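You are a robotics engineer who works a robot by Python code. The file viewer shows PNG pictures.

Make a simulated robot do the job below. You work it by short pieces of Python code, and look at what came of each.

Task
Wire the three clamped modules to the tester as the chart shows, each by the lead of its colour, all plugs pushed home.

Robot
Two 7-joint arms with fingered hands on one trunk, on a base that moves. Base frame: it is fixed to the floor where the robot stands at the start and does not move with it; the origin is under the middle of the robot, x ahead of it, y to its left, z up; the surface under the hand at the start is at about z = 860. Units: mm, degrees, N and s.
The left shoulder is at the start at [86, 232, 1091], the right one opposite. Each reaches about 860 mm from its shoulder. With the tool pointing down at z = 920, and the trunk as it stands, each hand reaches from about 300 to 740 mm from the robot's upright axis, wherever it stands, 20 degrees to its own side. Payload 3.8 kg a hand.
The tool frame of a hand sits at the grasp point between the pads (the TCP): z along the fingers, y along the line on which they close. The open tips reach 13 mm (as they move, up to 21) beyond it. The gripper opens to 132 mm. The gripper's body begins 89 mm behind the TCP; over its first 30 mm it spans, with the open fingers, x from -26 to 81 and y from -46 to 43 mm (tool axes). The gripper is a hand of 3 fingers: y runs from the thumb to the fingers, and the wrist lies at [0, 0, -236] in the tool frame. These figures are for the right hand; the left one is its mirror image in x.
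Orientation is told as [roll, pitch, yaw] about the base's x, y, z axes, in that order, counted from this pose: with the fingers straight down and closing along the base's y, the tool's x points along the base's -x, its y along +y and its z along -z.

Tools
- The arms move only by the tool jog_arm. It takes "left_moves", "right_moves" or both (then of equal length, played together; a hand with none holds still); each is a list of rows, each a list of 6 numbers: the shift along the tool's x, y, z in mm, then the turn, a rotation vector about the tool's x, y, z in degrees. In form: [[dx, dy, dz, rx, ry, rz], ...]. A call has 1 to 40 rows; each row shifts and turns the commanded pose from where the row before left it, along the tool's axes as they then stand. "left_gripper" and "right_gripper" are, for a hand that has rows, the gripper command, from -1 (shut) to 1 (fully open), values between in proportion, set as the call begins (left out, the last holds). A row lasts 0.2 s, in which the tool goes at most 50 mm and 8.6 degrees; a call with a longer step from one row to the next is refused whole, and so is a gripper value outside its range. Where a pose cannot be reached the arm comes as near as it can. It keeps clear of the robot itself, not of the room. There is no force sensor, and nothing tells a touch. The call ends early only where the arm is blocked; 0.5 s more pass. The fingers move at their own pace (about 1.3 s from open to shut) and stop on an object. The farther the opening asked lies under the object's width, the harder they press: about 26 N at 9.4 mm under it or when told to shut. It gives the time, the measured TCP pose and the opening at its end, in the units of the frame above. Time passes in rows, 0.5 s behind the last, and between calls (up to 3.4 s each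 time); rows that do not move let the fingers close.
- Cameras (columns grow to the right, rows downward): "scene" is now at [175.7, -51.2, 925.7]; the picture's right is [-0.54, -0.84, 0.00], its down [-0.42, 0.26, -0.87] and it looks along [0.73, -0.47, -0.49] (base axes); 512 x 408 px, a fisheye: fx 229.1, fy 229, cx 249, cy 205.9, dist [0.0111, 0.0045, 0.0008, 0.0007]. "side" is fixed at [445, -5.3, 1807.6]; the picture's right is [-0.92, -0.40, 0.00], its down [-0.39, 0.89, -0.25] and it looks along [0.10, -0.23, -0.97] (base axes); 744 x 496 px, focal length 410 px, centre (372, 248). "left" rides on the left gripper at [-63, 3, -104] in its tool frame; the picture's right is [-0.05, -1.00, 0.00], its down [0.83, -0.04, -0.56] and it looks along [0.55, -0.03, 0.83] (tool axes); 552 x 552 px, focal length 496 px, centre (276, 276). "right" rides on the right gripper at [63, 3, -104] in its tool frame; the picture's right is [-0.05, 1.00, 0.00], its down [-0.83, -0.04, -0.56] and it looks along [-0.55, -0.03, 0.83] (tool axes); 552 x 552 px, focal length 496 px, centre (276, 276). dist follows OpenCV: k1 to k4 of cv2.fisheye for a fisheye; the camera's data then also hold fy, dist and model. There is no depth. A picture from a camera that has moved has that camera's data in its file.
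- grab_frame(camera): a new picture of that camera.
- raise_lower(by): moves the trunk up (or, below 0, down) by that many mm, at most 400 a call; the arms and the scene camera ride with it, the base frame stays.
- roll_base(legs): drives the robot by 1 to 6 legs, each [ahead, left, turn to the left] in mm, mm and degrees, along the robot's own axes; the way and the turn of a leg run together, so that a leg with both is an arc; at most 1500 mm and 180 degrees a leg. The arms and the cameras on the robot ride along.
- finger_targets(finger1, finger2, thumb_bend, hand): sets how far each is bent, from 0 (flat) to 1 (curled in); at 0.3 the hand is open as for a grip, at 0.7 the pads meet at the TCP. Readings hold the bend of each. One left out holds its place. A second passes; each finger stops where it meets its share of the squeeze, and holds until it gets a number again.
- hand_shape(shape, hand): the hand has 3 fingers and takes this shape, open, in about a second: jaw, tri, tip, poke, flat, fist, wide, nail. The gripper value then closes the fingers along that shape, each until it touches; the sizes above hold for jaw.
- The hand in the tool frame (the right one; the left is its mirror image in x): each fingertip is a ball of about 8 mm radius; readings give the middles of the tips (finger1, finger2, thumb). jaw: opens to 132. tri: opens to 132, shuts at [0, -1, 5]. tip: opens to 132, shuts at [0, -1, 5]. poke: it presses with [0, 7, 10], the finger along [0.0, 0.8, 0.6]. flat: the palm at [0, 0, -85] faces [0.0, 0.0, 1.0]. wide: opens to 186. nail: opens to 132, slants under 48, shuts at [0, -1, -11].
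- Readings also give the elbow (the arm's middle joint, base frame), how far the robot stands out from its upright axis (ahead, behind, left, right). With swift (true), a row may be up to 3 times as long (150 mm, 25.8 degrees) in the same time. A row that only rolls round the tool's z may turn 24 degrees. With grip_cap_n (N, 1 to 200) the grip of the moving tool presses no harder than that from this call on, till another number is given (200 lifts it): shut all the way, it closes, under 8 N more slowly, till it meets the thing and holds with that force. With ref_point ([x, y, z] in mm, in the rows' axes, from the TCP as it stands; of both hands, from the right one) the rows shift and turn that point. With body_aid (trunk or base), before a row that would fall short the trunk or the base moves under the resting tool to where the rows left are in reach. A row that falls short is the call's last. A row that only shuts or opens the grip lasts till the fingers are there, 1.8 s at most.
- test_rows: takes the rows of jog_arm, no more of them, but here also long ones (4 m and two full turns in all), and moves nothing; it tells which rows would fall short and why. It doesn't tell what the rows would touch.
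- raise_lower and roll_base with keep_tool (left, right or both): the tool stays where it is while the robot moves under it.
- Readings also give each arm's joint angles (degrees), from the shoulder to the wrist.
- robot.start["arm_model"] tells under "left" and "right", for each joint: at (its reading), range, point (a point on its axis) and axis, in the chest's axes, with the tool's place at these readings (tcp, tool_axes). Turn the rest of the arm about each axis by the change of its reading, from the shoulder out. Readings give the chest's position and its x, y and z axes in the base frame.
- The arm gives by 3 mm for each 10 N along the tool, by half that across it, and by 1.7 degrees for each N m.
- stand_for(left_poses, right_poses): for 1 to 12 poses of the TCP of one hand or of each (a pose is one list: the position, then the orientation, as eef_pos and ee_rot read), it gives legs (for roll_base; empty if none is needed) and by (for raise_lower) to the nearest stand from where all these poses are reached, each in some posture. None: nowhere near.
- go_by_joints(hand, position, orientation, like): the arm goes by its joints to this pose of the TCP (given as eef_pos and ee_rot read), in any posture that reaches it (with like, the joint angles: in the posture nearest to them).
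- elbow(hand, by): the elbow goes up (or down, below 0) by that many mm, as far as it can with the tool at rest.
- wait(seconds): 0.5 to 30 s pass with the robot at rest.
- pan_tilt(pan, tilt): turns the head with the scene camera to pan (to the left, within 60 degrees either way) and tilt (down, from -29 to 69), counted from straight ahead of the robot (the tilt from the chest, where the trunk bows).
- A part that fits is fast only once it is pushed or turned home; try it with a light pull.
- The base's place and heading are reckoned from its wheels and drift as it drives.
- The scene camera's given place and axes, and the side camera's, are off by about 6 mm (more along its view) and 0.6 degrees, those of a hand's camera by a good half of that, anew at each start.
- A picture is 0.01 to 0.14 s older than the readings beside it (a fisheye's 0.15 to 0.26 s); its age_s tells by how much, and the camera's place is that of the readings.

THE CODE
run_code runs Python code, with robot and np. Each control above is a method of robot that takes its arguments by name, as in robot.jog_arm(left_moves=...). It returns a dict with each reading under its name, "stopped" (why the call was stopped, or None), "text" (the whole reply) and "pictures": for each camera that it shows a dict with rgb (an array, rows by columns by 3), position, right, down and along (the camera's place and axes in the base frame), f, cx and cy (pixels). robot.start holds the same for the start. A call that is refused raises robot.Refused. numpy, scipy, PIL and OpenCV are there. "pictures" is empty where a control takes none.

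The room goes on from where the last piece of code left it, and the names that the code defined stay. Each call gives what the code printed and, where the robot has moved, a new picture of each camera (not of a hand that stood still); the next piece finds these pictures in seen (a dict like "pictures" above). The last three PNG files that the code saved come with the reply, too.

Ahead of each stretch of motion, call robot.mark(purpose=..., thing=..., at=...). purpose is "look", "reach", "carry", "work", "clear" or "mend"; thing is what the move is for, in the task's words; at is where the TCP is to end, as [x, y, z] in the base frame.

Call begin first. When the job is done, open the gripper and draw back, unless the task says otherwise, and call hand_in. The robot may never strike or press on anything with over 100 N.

Request:
begin()

```text
The code runs in /workdir/runs/start0.
t: 0.0
left_eef_pos: [370.3, 19.0, 1135.5]
left_ee_rot: [0.0, 0.0, 0.0]
left_gripper_width: 132.0
left_shape: jaw
left_bend: [0.3, 0.3, 0.3]
left_fingertips: [[-11.9, 73.8, 4.9], [12.3, 73.8, 4.9], [-0.3, -75.0, 3.5]]
left_joint angles: [142.5, 47.4, -61.3, 97.3, -55.9, 109.5, 2.0]
left_elbow: [353.4, 294.6, 1257.8]
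right_eef_pos: [308.0, -313.8, 1055.1]
right_ee_rot: [-0.1, 0.1, 0.0]
right_gripper_width: 132.0
right_shape: jaw
right_bend: [0.3, 0.3, 0.3]
right_fingertips: [[11.6, 74.5, 5.1], [-11.9, 73.6, 5.1], [0.4, -74.9, 4.8]]
right_joint angles: [31.2, 111.5, 35.0, 125.6, 129.8, -106.3, -33.9]
right_elbow: [132.9, -533.0, 1189.8]
trunk travel left (down, up): [-375.0, 107.0]
robot x, y, heading: [0.9, 2.5, 0.3]
stands out: [459.0, 280.0, 360.0, 607.0]
chest position: [40.7, 0.2, 1074.8]
chest axes: [[0.8929, 0.0, -0.4503], [0.0, 1.0, 0.0], [0.4503, 0.0, 0.8929]]
head pan, tilt: [-32.4, 29.5]
at 0 s; pictures: scene, right, left, side
```

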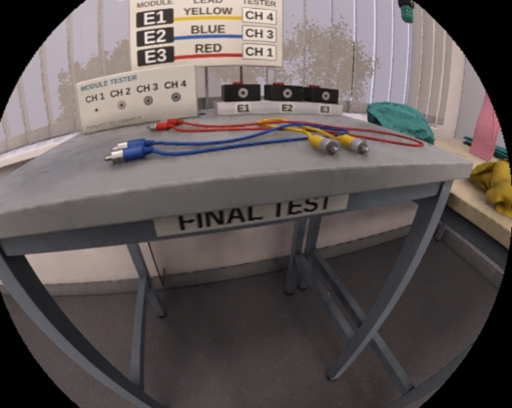

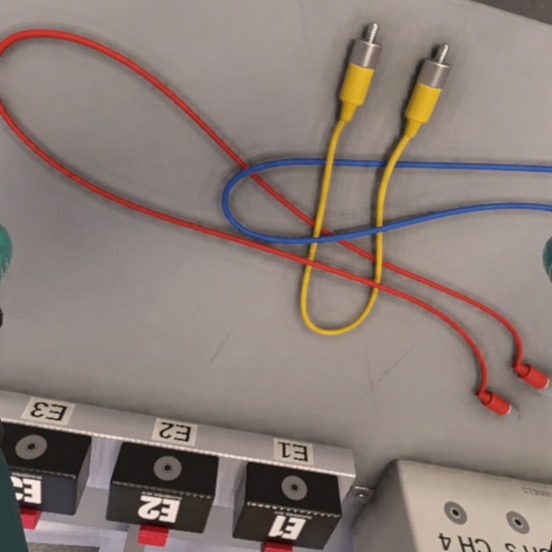

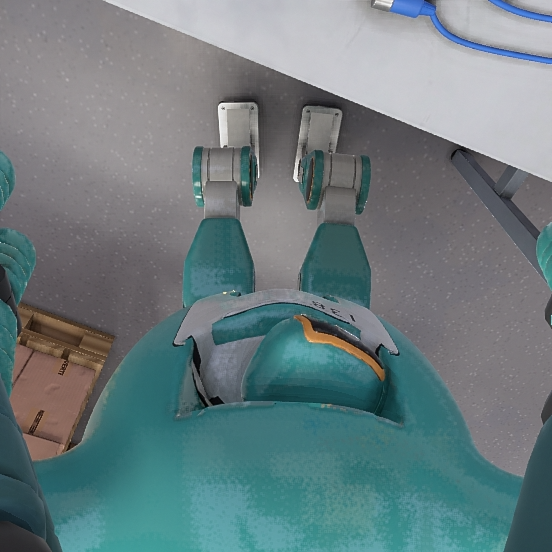

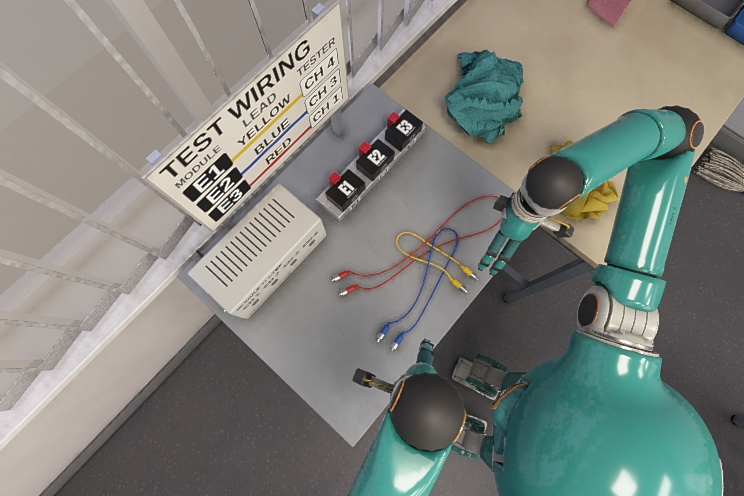

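```python
import numpy as np, cv2, os, json
from PIL import Image
S=robot.start
print(S.keys())
for k,v in S.items():
    if k not in('pictures','text'): print(k,v)
for c,p in S['pictures'].items():
    print(c,{k:v for k,v in p.items() if k!='rgb'},p['rgb'].shape)
print(os.getcwd(), os.listdir('.'))
def crop(p,box,s,name):
    rgb=p['rgb'] if isinstance(p,dict) else p
    x0,y0,x1,y1=box
    im=Image.fromarray(np.asarray(rgb).astype(np.uint8)).crop(box).resize(((x1-x0)*s,(y1-y0)*s),Image.BICUBIC)
    im.save(name)
P0=S['pictures']
crop(P0['side'],(170,70,530,380),3,'a.png')
crop(P0['scene'],(60,0,440,190),3,'b.png')
crop(P0['right'],(0,0,552,552),2,'c.png')
```

```text
dict_keys(['stopped', 'text', 't', 'left_eef_pos', 'left_ee_rot', 'left_gripper_width', 'left_shape', 'left_bend', 'left_fingertips', 'left_joint angles', 'left_elbow', 'right_eef_pos', 'right_ee_rot', 'right_gripper_width', 'right_shape', 'right_bend', 'right_fingertips', 'right_joint angles', 'right_elbow', 'trunk travel left (down, up)', 'robot x, y, heading', 'stands out', 'chest position', 'chest axes', 'head pan, tilt', 'pictures', 'arm_model'])
stopped None
t 0.0
left_eef_pos [370.3, 19.0, 1135.5]
left_ee_rot [0.0, 0.0, 0.0]
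left_gripper_width 132.0
left_shape jaw
left_bend [0.3, 0.3, 0.3]
left_fingertips [[-11.9, 73.8, 4.9], [12.3, 73.8, 4.9], [-0.3, -75.0, 3.5]]
left_joint angles [142.5, 47.4, -61.3, 97.3, -55.9, 109.5, 2.0]
left_elbow [353.4, 294.6, 1257.8]
right_eef_pos [308.0, -313.8, 1055.1]
right_ee_rot [-0.1, 0.1, 0.0]
right_gripper_width 132.0
right_shape jaw
right_bend [0.3, 0.3, 0.3]
right_fingertips [[11.6, 74.5, 5.1], [-11.9, 73.6, 5.1], [0.4, -74.9, 4.8]]
right_joint angles [31.2, 111.5, 35.0, 125.6, 129.8, -106.3, -33.9]
right_elbow [132.9, -533.0, 1189.8]
trunk travel left (down, up) [-375.0, 107.0]
robot x, y, heading [0.9, 2.5, 0.3]
stands out [459.0, 280.0, 360.0, 607.0]
chest position [40.7, 0.2, 1074.8]
chest axes [[0.8929, 0.0, -0.4503], [0.0, 1.0, 0.0], [0.4503, 0.0, 0.8929]]
head pan, tilt [-32.4, 29.5]
arm_model {'left': {'at': [142.5, 47.38, -61.34, 97.34, -55.95, 109.47, 1.95], 'range': [[-66.0, 170.0], [-23.0, 147.0], [-147.0, 147.0], [2.0, 144.0], [-164.0, 164.0], [-115.0, 115.0], [-172.0, 172.0]], 'point': [[20.0, 173.9, 0.0], [32.4, 232.1, 34.9], [83.3, 259.0, 112.7], [198.7, 294.6, 305.6], [196.8, 209.6, 357.6], [160.7, 18.9, 415.0], [185.4, 18.9, 365.9]], 'axis': [[0.0, -0.9553, -0.2955], [-0.7934, -0.1799, 0.5815], [-0.5261, -0.2778, -0.8037], [0.843, -0.2948, -0.4499], [0.1782, 0.9423, -0.2834], [0.8926, -0.0336, 0.4497], [-0.45, 0.0, 0.8931]], 'slides': [False, False, False, False, False, False, False], 'tcp': [267.0, 18.9, 203.9], 'tool_axes': [[-0.8931, -0.0005, -0.45], [-0.0004, 1.0, -0.0003], [0.45, 0.0, -0.8931]]}, 'right': {'at': [31.22, 111.55, 34.99, 125.56, 129.77, -106.32, -33.91], 'range': [[-66.0, 170.0], [-23.0, 147.0], [-147.0, 147.0], [2.0, 144.0], [-164.0, 164.0], [-115.0, 115.0], [-172.0, 172.0]], 'point': [[20.0, -173.9, 0.0], [30.6, -242.0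, 2.8], [26.8, -332.3, 37.3], [29.8, -533.7, 143.3], [69.3, -475.0, 213.5], [140.5, -313.9, 313.1], [165.3, -313.9, 264.0]], 'axis': [[0.0, -0.9553, 0.2955], [-0.8552, -0.1532, -0.4952], [-0.0394, -0.9334, 0.3567], [-0.9138, 0.178, 0.365], [0.3517, 0.7963, 0.4922], [0.7406, -0.5582, 0.3739], [0.4506, -0.0001, -0.8927]], 'slides': [False, False, False, False, False, False, False], 'tcp': [247.0, -313.9, 102.1], 'tool_axes': [[-0.8927, 0.0005, -0.4506], [0.0005, 1.0, 0.0001], [0.4506, -0.0001, -0.8927]]}}
scene {'position': array([175.7, -51.2, 925.7]), 'right': array([-0.5353, -0.8446,  0.    ]), 'down': array([-0.4162,  0.2638, -0.8702]), 'along': array([ 0.735 , -0.4658, -0.4927]), 'f': 229.1, 'cx': 249.0, 'cy': 205.9, 'fy': 229.0, 'dist': array([0.0111, 0.0045, 0.0008, 0.0007]), 'model': 'fisheye', 'age_s': 0.161} (408, 512, 3)
right {'position': array([ 245.3, -309.5, 1157.9]), 'right': array([ 5.220e-02,  9.986e-01, -8.000e-04]), 'down': array([ 0.83  , -0.0429,  0.556 ]), 'along': array([ 0.5553, -0.0297, -0.8312]), 'f': 495.7, 'cx': 276.0, 'cy': 276.0, 'age_s': 0.033} (552, 552, 3)
left {'position': array([ 434.6,   22.2, 1239.5]), 'right': array([ 5.160e-02, -9.986e-01, -1.000e-04]), 'down': array([-0.8308, -0.043 ,  0.555 ]), 'along': array([-0.5542, -0.0286, -0.8318]), 'f': 495.7, 'cx': 276.0, 'cy': 276.0, 'age_s': 0.039} (552, 552, 3)
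side {'position': array([ 445. ,   -5.3, 1807.6]), 'right': array([-0.9166, -0.3999,  0.    ]), 'down': array([-0.3872,  0.8874, -0.2503]), 'along': array([ 0.1001, -0.2294, -0.9682]), 'f': 409.9, 'cx': 372.0, 'cy': 248.0, 'age_s': 0.051} (496, 744, 3)
/workdir/runs/start0 ['now.json', '.link', '.new', '.mark', '.shown', 'printed.txt', 'pics']
at 0 s; pictures: a.png, b.png, c.png
```

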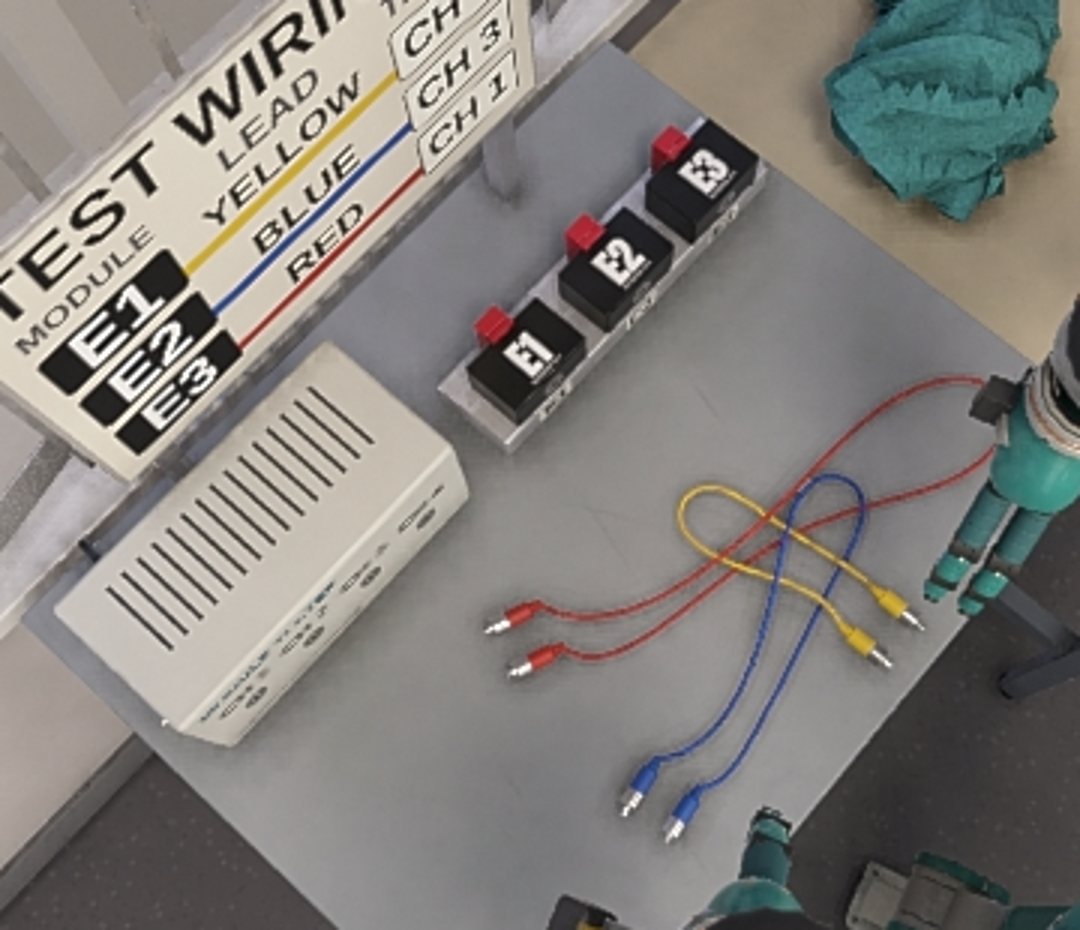

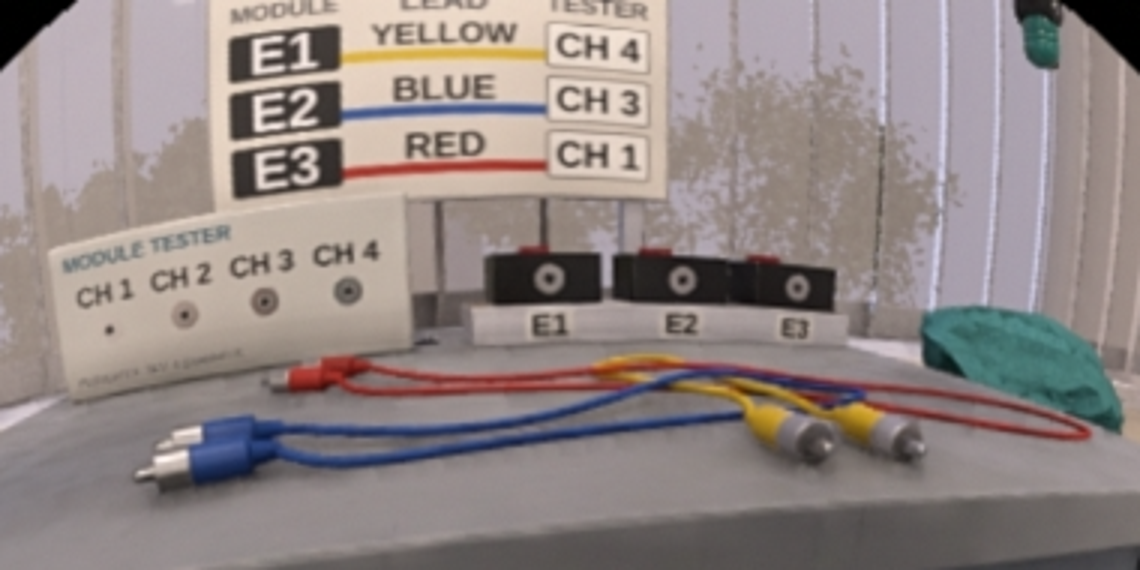

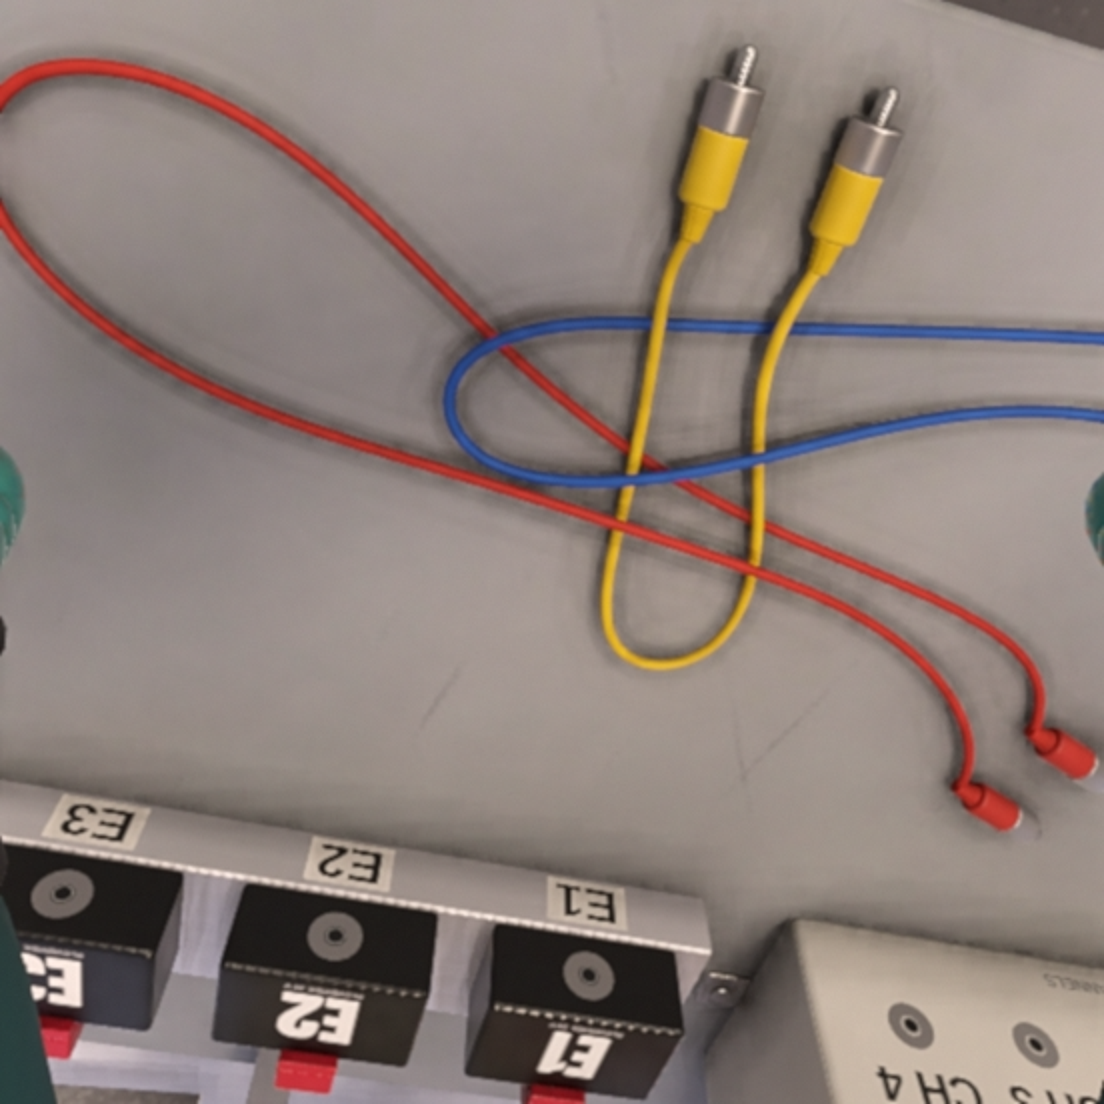

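```python
from scipy.spatial.transform import Rotation as Rot
from scipy.optimize import least_squares
def ray(p,u,v):
    if p.get('model')=='fisheye':
        x=(u-p['cx'])/p['f']; y=(v-p['cy'])/p['fy']
        rd=np.hypot(x,y); th=rd; k=p['dist']
        for i in range(20):
            th=rd/(1+k[0]*th**2+k[1]*th**4+k[2]*th**6+k[3]*th**8)
        d=np.array([x/rd*np.sin(th),y/rd*np.sin(th),np.cos(th)]) if rd>1e-9 else np.array([0,0,1.])
    else:
        d=np.array([(u-p['cx'])/p['f'],(v-p['cy'])/p['f'],1.])
    w=d[0]*np.array(p['right'])+d[1]*np.array(p['down'])+d[2]*np.array(p['along'])
    return np.array(p['position'],float),w/np.linalg.norm(w)
def proj(p,X):
    d=np.array(X,float)-p['position']
    x,y,z=d@p['right'],d@p['down'],d@p['along']
    if p.get('model')=='fisheye':
        r=np.hypot(x,y); th=np.arctan2(r,z); k=p['dist']
        rd=th*(1+k[0]*th**2+k[1]*th**4+k[2]*th**6+k[3]*th**8)
        return np.array([p['cx']+p['f']*rd*x/r,p['cy']+p['fy']*rd*y/r])
    return np.array([p['cx']+p['f']*x/z,p['cy']+p['f']*y/z])
def onz(p,u,v,z):
    o,d=ray(p,u,v); return o+d*(z-o[2])/d[2]
def tri(obs):
    A=np.zeros((3,3));b=np.zeros(3)
    for p,u,v in obs:
        o,d=ray(p,u,v); M=np.eye(3)-np.outer(d,d); A+=M;b+=M@o
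    X=np.linalg.solve(A,b)
    return X,[np.round(proj(p,X)-[u,v],1) for p,u,v in obs]
from PIL import ImageDraw
def zoom(p,box,s,name,grid=10,pts=None):
    rgb=p['rgb'] if isinstance(p,dict) else p
    x0,y0,x1,y1=box
    im=Image.fromarray(np.asarray(rgb).astype(np.uint8)).crop(box).resize(((x1-x0)*s,(y1-y0)*s),Image.BICUBIC)
    d=ImageDraw.Draw(im)
    if grid:
        for x in range((x0//grid+1)*grid,x1,grid):
            X=(x-x0+0.5)*s; d.line([(X,0),(X,8)],fill=(0,255,0)); d.text((X+2,8),str(x),fill=(0,255,0))
        for y in range((y0//grid+1)*grid,y1,grid):
            Y=(y-y0+0.5)*s; d.line([(0,Y),(8,Y)],fill=(0,255,0)); d.text((10,Y-5),str(y),fill=(0,255,0))
    if pts is not None:
        for u,v in pts:
            X=(u-x0+0.5)*s;Y=(v-y0+0.5)*s
            d.line([(X-6,Y),(X+6,Y)],fill=(255,0,255)); d.line([(X,Y-6),(X,Y+6)],fill=(255,0,255))
    if name: im.save(name)
    return im
np.set_printoptions(precision=2,suppress=True,linewidth=150)
zoom(P0['scene'],(70,60,220,170),8,'a.png')
zoom(P0['scene'],(210,70,380,170),7,'b.png')
zoom(P0['side'],(225,215,365,325),8,'c.png')
```

```text
at 0 s; pictures: a.png, b.png, c.png
```

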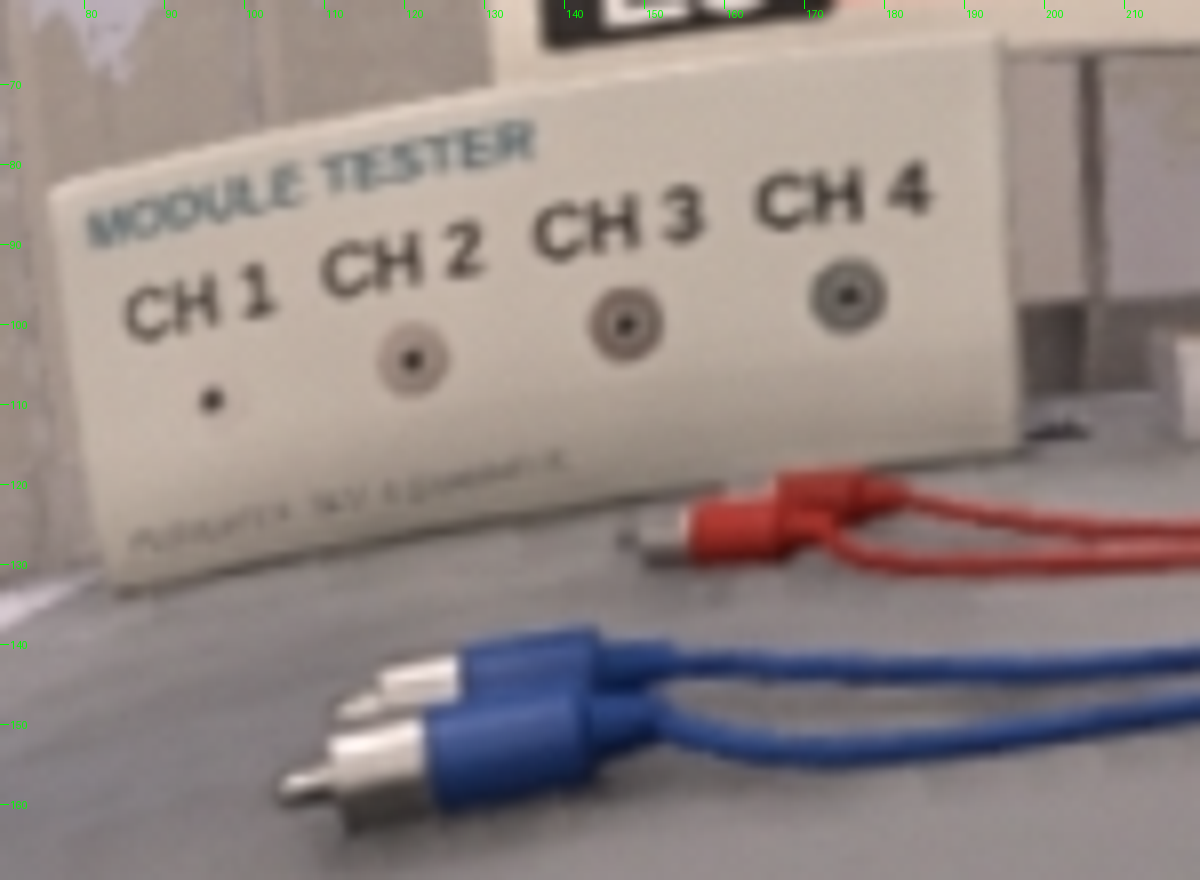

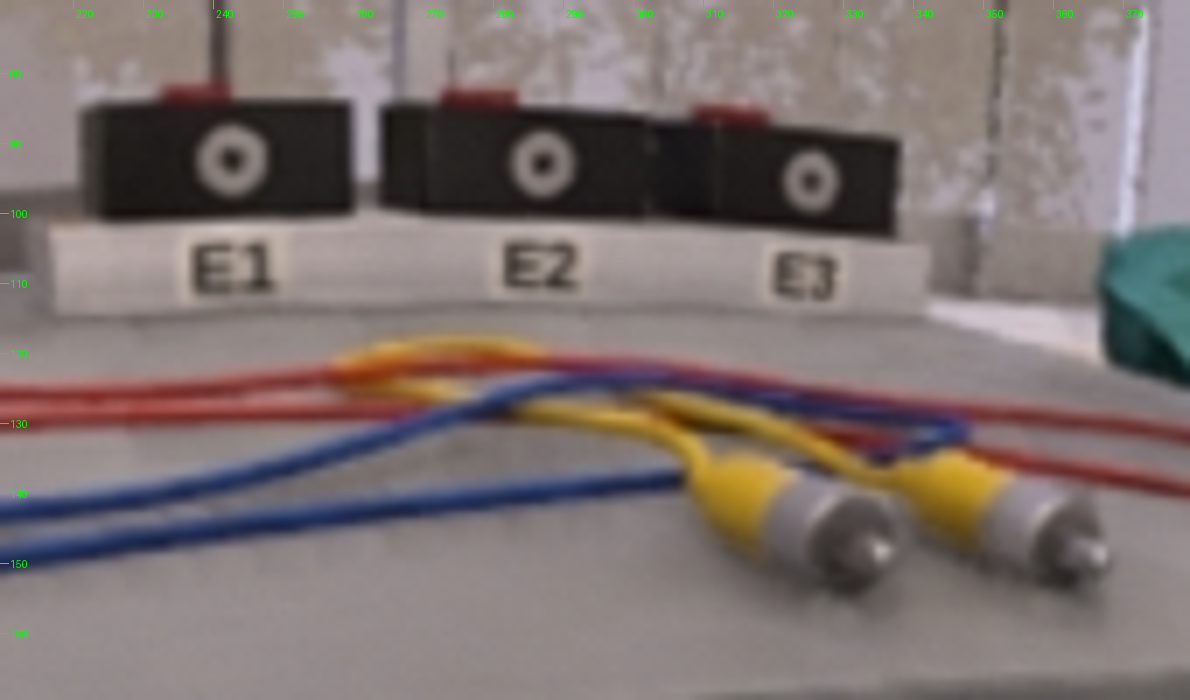

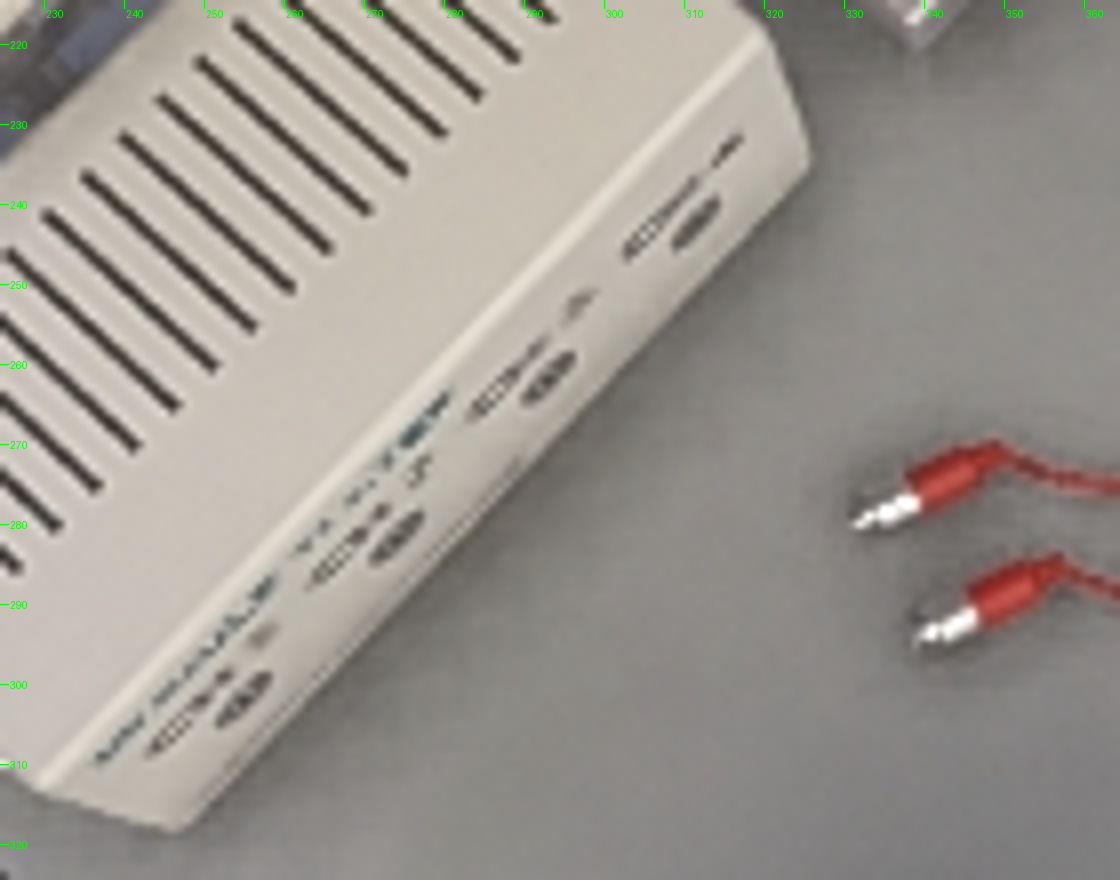

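```python
def zoom(p,box,s,name,grid=10,pts=None):
    rgb=p['rgb'] if isinstance(p,dict) else p
    x0,y0,x1,y1=[int(b) for b in box]
    im=Image.fromarray(np.asarray(rgb).astype(np.uint8)).crop((x0,y0,x1,y1)).resize(((x1-x0)*s,(y1-y0)*s),Image.BICUBIC)
    d=ImageDraw.Draw(im)
    if grid:
        for x in range((x0//grid+1)*grid,x1,grid):
            X=(x-x0)*s; d.line([(X,0),(X,8)],fill=(0,255,0)); d.text((X+2,8),str(x),fill=(0,255,0))
        for y in range((y0//grid+1)*grid,y1,grid):
            Y=(y-y0)*s; d.line([(0,Y),(8,Y)],fill=(0,255,0)); d.text((10,Y-5),str(y),fill=(0,255,0))
    if pts is not None:
        for u,v in pts:
            X=(u-x0)*s;Y=(v-y0)*s
            d.line([(X-6,Y),(X+6,Y)],fill=(255,0,255)); d.line([(X,Y-6),(X,Y+6)],fill=(255,0,255))
    if name: im.save(name)
    return im
sc,sd,rc,lc=P0['scene'],P0['side'],P0['right'],P0['left']
obs={
'CH1':[(sc,70+211/8,60+400/8),(sd,225+244/8,215+700/8)],
'CH2':[(sc,70+412/8,60+360/8),(sd,225+396/8,215+538/8)],
'CH3':[(sc,70+626/8,60+324/8),(sd,225+548/8,215+378/8),(rc,1036/2,1044/2)],
'CH4':[(sc,70+848/8,60+296/8),(sd,225+696/8,215+224/8),(rc,911/2,1026/2)],
'E1':[(sc,210+232/7,70+159/7),(rc,589/2,975/2)],
'E2':[(sc,210+542/7,70+163/7),(rc,335/2,936/2)],
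'E3':[(sc,210+811/7,70+180/7),(rc,62/2,893/2)],
'Ytip1':[(sc,210+880/7,70+550/7),(rc,892/2,90/2),(sd,170+891/3,70+666/3)],
'Ytip2':[(sc,210+1100/7,70+555/7),(rc,751/2,47/2),(sd,170+923/3,70+629/3)],
'Btip1':[(sc,70+278/8,60+792/8),(sd,170+668/3,70+842/3)],
'Btip2':[(sc,70+338/8,60+712/8),(sd,170+624/3,70+816/3)],
'Rtip1':[(sc,70+618/8,60+540/8),(sd,225+915/8,215+642/8)],
}
for k,o in obs.items():
    print(k,*tri(o))
zoom(rc,(320,10,470,160),7,'a.png')
zoom(lc,(330,0,552,100),5,'b.png')
zoom(sd,(360,250,490,365),8,'c.png')
```

```text
CH1 [721.7   -7.22 912.2 ] [array([-1.7,  0.4]), array([ 0.7, -1.7])]
CH2 [703.63 -63.85 912.19] [array([-1.8,  0.4]), array([ 0.9, -1.7])]
CH3 [ 683.33 -119.59  913.17] [array([-2.3,  0.2]), array([ 1.2, -0.7]), array([-2.9,  0.5])]
CH4 [ 664.99 -176.52  913.35] [array([-2.1,  0.2]), array([ 1.1, -0.9]), array([-1.9, -0.1])]
E1 [ 616.49 -314.63  914.96] [array([-0.4, -0.3]), array([-1. , -1.1])]
E2 [ 586.05 -414.32  914.87] [array([-0.2, -0.2]), array([-0.5, -0.7])]
E3 [ 553.86 -513.55  915.42] [array([-0.1, -0.1]), array([-0.2, -0.4])]
Ytip1 [ 297.3  -220.68  873.52] [array([-0.5,  2.2]), array([3. , 6.8]), array([ 1.7, -0.4])]
Ytip2 [ 284.83 -257.98  872.97] [array([-0.4,  1.9]), array([4.1, 6.2]), array([ 1.6, -0.6])]
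Btip1 [406.05 -31.97 872.26] [array([-1.8,  0.5]), array([ 0.3, -0.8])]
Btip2 [443.23 -38.08 872.68] [array([-3.2,  0.9]), array([ 0.6, -1.6])]
Rtip1 [565.24 -97.91 871.48] [array([-1.8,  0.5]), array([ 0.7, -1.2])]
at 0 s; pictures: a.png, b.png, c.png
```

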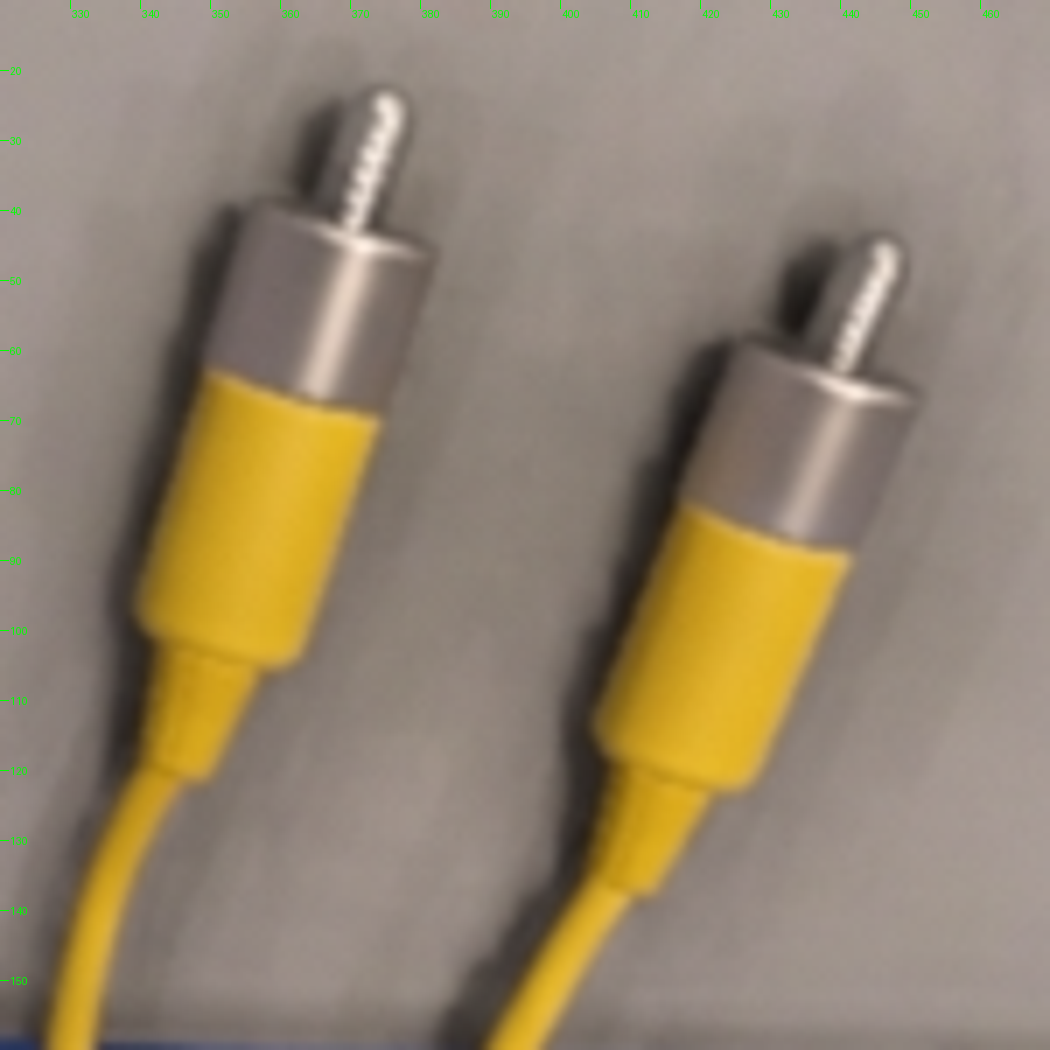

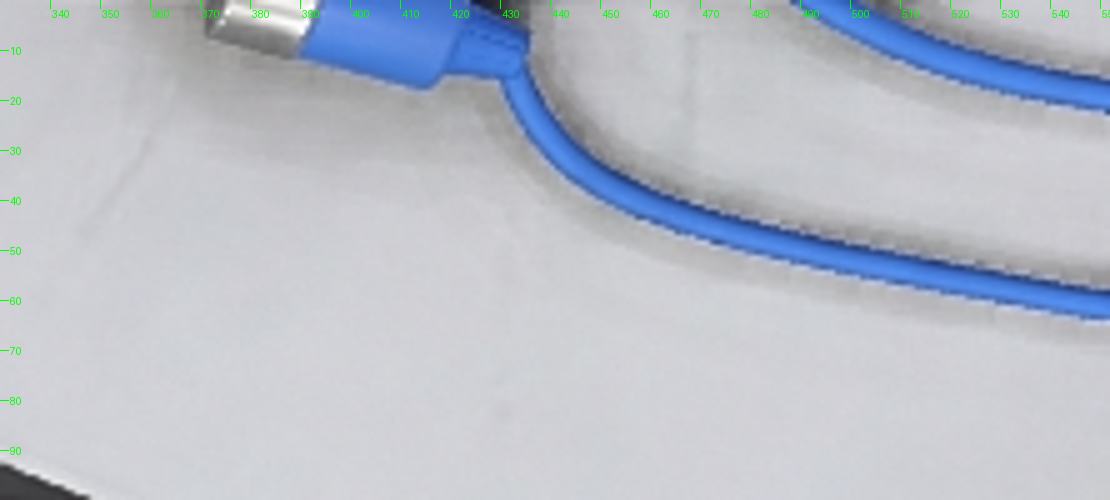

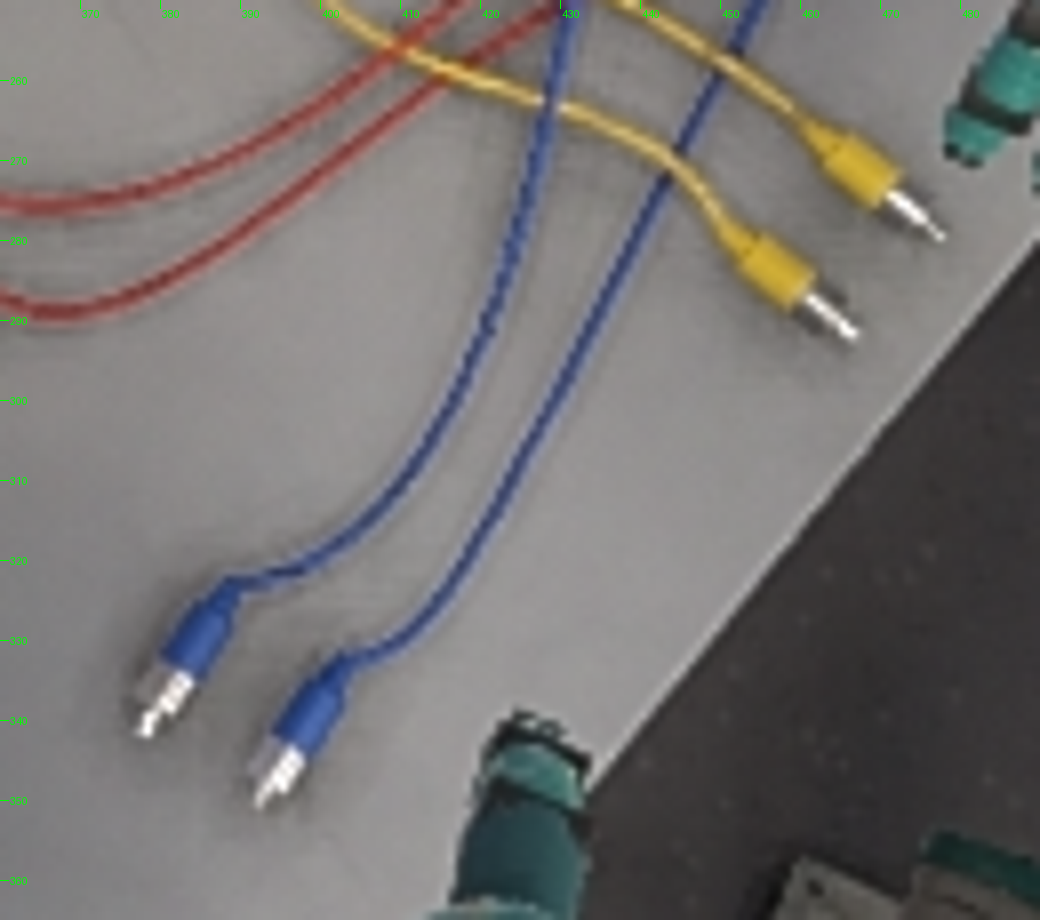

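```python
obs['Ytip1']=[(sc,210+880/7,70+550/7),(rc,320+880/7,10+238/7),(sd,360+858/8,250+338/8)]
obs['Ytip2']=[(sc,210+1100/7,70+555/7),(rc,320+382/7,10+90/7),(sd,360+945/8,250+240/8)]
obs['Yrel1']=[(rc,320+622/7,10+885/7),(sd,360+725/8,250+228/8)]
obs['Yrel2']=[(rc,320+175/7,10+770/7),(sd,360+808/8,250+122/8)]
obs['Btip1']=[(sc,70+278/8,60+792/8),(sd,360+258/8,250+808/8)]
obs['Btip2']=[(sc,70+338/8,60+712/8),(sd,360+142/8,250+738/8)]
obs['Brel1']=[(sc,70+662/8,60+715/8),(sd,360+347/8,250+660/8),(lc,330+525/5,55/5)]
obs['Brel2']=[(sc,70+675/8,60+663/8),(sd,360+233/8,250+583/8)]
obs['Rrel1']=[(sc,70+830/8,60+522/8),(sd,225+1060/8,215+565/8),(rc,1035/2,735/2)]
obs['Rrel2']=[(sc,70+905/8,60+492/8),(sd,225+1000/8,215+452/8),(rc,962/2,790/2)]
obs['x1']=[(rc,248,169),(sd,170+803/3,70+482/3)] if False else [(rc,378/1,231),(sd,360+548/8,250+107/8)]
def adj(p,x):
    q=dict(p); Rm=Rot.from_rotvec(np.radians(x[3:6])).as_matrix()
    q['position']=p['position']+x[:3]
    for k in('right','down','along'): q[k]=Rm@p[k]
    return q
cams=[sc,sd,rc,lc]; sig=[(5,.5),(6,.5),(2.5,.3),(2.5,.3)]
names=list(obs)
def res(x):
    cs={id(c):adj(c,x[6*i:6*i+6]) for i,c in enumerate(cams)}
    r=[]
    for j,n in enumerate(names):
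        X=x[24+3*j:27+3*j]
        for p,u,v in obs[n]: r+=list((proj(cs[id(p)],X)-[u,v])/(0.5 if n[0] in 'CE' else 0.9))
    for i,(a,b) in enumerate(sig): r+=list(x[6*i:6*i+3]/a)+list(x[6*i+3:6*i+6]/b)
    return np.array(r)
x0=np.concatenate([np.zeros(24)]+[tri(obs[n])[0] for n in names])
sol=least_squares(res,x0); print(sol.cost); print(sol.x[:24].reshape(4,6))
W={n:sol.x[24+3*j:27+3*j] for j,n in enumerate(names)}
for n in names: print(n,W[n])
CA=[adj(c,sol.x[6*i:6*i+6]) for i,c in enumerate(cams)]
zc=np.mean([W[n][2] for n in names if 'tip' in n or 'rel' in n]);print('zc',zc)
W['Rtip2']=onz(CA[1],225+852/8,215+525/8,zc)
for c in 'RBY':
    for i in '12':
        d=W[c+'tip'+i]-W[c+'rel'+i]; print(c,i,np.linalg.norm(d),np.degrees(np.arctan2(d[1],d[0])))
# table corners / tester
for n,(u,v) in dict(nearleft=(353,446),farleft=(177,277),farright=(372,83),edge=(490,279)).items(): print(n,onz(CA[1],u,v,zc-7.5))
print('tester top r',tri([(CA[0],70+1000/8,60+38/8),(CA[1],225+765/8,215+38/8)]))
print('tester bot r',tri([(CA[0],70+1020/8,60+452/8),(CA[1],225+810/8,215+165/8),(CA[2],795/2,921/2)]))
print('tester top l',tri([(CA[0],70+50/8,60+190/8),(CA[1],225+40/8,215+790/8)]))
print('tester bot l',tri([(CA[0],70+110/8,60+595/8),(CA[1],225+180/8,215+832/8)]))
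```

```text
7.2219181578599825
[[-3.14 -0.46  0.88  0.12 -0.25  0.32]
 [-0.05 -1.36  2.43 -0.29  0.06  0.06]
 [ 3.35 -0.52 -0.62 -0.08 -0.14 -0.36]
 [-2.56  0.87 -0.03  0.08  0.24 -0.07]]
CH1 [719.97  -8.68 915.59]
CH2 [702.51 -65.4  915.51]
CH3 [ 683.89 -122.52  915.59]
CH4 [ 665.81 -179.61  915.97]
E1 [ 620.46 -317.05  916.3 ]
E2 [ 588.78 -416.63  916.28]
E3 [ 555.89 -515.58  916.72]
Ytip1 [ 297.72 -224.77  875.35]
Ytip2 [ 285.52 -262.27  874.73]
Btip1 [405.31 -33.21 873.75]
Btip2 [442.39 -40.47 874.49]
Rtip1 [564.76 -99.97 873.88]
Yrel1 [ 345.51 -239.62  875.48]
Yrel2 [ 333.47 -276.78  877.31]
Brel1 [399.93 -82.05 873.4 ]
Brel2 [435.75 -89.52 872.15]
Rrel1 [ 535.51 -137.89  874.53]
Rrel2 [ 564.79 -161.38  874.83]
x1 [ 406.51 -253.79  875.56]
zc 874.5359385767264
R 1 47.89254000688987 52.34064581550224
R 2 48.22332015260441 50.445281157123006
B 1 49.13065466784154 83.72217624519335
B 2 49.55252089529596 82.2875892162918
Y 1 50.048094004764806 162.7454685907268
Y 2 50.16009798134988 163.1666151982128
nearleft [405.31 176.9  867.04]
farleft [930.23  11.67 867.04]
farright [ 723.8  -650.86  867.04]
edge [ 259.54 -277.1   867.04]
tester top r (array([ 654.63, -220.79,  982.44]), [array([-0.3,  0.1]), array([ 0.2, -0.2])])
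tester bot r (array([ 654.46, -220.37,  868.95]), [array([-0.5, -0.1]), array([ 0.2, -0.7]), array([ 0.5, -1.2])])
tester top l (array([735.2 ,  31.32, 983.84]), [array([-0.1,  0. ]), array([ 0. , -0.2])])
tester bot l (array([733.84,  31.35, 867.89]), [array([-0.,  0.]), array([ 0. , -0.1])])
at 0 s; pictures: none, as the robot has not moved
```

```python
zoom(sd,(465,170,590,290),8,'a.png')
zoom(sc,(380,0,440,40),16,'b.png')
R0=np.diag([-1.,1,-1])
def RM(rpy): return Rot.from_euler('xyz',rpy,degrees=True).as_matrix()@R0
def RPY(R): return Rot.from_matrix(R@R0.T).as_euler('xyz',degrees=True)
def Rhand(yaw,t): return RM([0,-t,yaw])
print(Rhand(0,10))
HD=-17.7
def hv(a): return np.array([np.cos(np.radians(a)),np.sin(np.radians(a)),0])
U=hv(HD);V=hv(HD+90)
for n in W: print(n,np.array([W[n]@U,W[n]@V,W[n][2]]))
T=5
poses={}
for n in ['E3','CH1','E2','CH3','E1','CH4']:
    poses[n]=list(W[n]-U*22+[0,0,8])+[0,-T,HD]
for n,h in dict(Rtip2=50.4,Rtip1=52.3,Btip2=82.3,Btip1=83.7,Ytip1=163,Ytip2=163).items():
    p=W[n]-hv(h)*32; p[2]=883
    poses[n]=list(p)+[0,-T,h]
for n,p in poses.items():
    r=robot.stand_for(right_poses=[[float(a) for a in p]]); print(n,np.array(p),r['text'][:200])
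r=robot.stand_for(right_poses=[[float(a) for a in p] for p in poses.values()]); print(r)
```

```text
[[-0.98  0.    0.17]
 [ 0.    1.    0.  ]
 [-0.17  0.   -0.98]]
CH1 [688.53 210.63 915.59]
CH2 [689.14 151.28 915.51]
CH3 [688.76  91.21 915.59]
CH4 [688.9   31.32 915.97]
E1 [ 687.48 -113.4   916.3 ]
E2 [ 687.58 -217.9   916.28]
E3 [ 686.33 -322.16  916.72]
Ytip1 [ 351.96 -123.62  875.35]
Ytip2 [ 351.75 -163.05  874.73]
Btip1 [396.22  91.58 873.75]
Btip2 [433.75  95.95 874.49]
Rtip1 [568.42  76.47 873.88]
Yrel1 [ 402.01 -123.23  875.48]
Yrel2 [ 401.83 -162.29  877.31]
Brel1 [405.95  43.43 873.4 ]
Brel2 [442.34  47.2  872.15]
Rrel1 [552.08  31.45 874.53]
Rrel2 [587.12  17.97 874.83]
x1 [ 464.43 -118.19  875.56]
Rtip2 [605.07  62.73 874.54]
E3 [ 534.93 -508.89  924.72    0.     -5.    -17.7 ] legs: [[0.0, -75.0, 0.0]]
by: 0.0
CH1 [699.01  -1.99 923.59   0.    -5.   -17.7 ] legs: [[75.0, 150.0, 0.0], [0.0, 0.0, 15.0]]
by: 0.0
E2 [ 567.83 -409.94  924.28    0.     -5.    -17.7 ] legs: [[75.0, 0.0, 0.0]]
by: 0.0
CH3 [ 662.93 -115.83  923.59    0.     -5.    -17.7 ] legs: [[150.0, -75.0, 0.0]]
by: 0.0
E1 [ 599.5  -310.36  924.3     0.     -5.    -17.7 ] legs: [[75.0, 0.0, 0.0]]
by: 0.0
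CH4 [ 644.86 -172.92  923.97    0.     -5.    -17.7 ] legs: [[75.0, 0.0, 0.0]]
by: 0.0
Rtip2 [ 575.1  -148.86  883.      0.     -5.     50.4 ] legs: []
by: 0.0
Rtip1 [ 545.19 -125.29  883.      0.     -5.     52.3 ] legs: []
by: 0.0
Btip2 [438.11 -72.18 883.     0.    -5.    82.3 ] legs: []
by: 0.0
Btip1 [401.79 -65.02 883.     0.    -5.    83.7 ] legs: []
by: -100.0
Ytip1 [ 328.32 -234.13  883.      0.     -5.    163.  ] legs: []
by: 0.0
Ytip2 [ 316.12 -271.63  883.      0.     -5.    163.  ] legs: []
by: 0.0
{'stopped': None, 'text': 'legs: [[75.0, 0.0, 0.0], [0.0, 0.0, 30.0]]\nby: -200.0', 'legs': [[75.0, 0.0, 0.0], [0.0, 0.0, 30.0]], 'by': -200.0, 'pictures': {}}
at 0 s; pictures: scene, side, a.png, b.png
```

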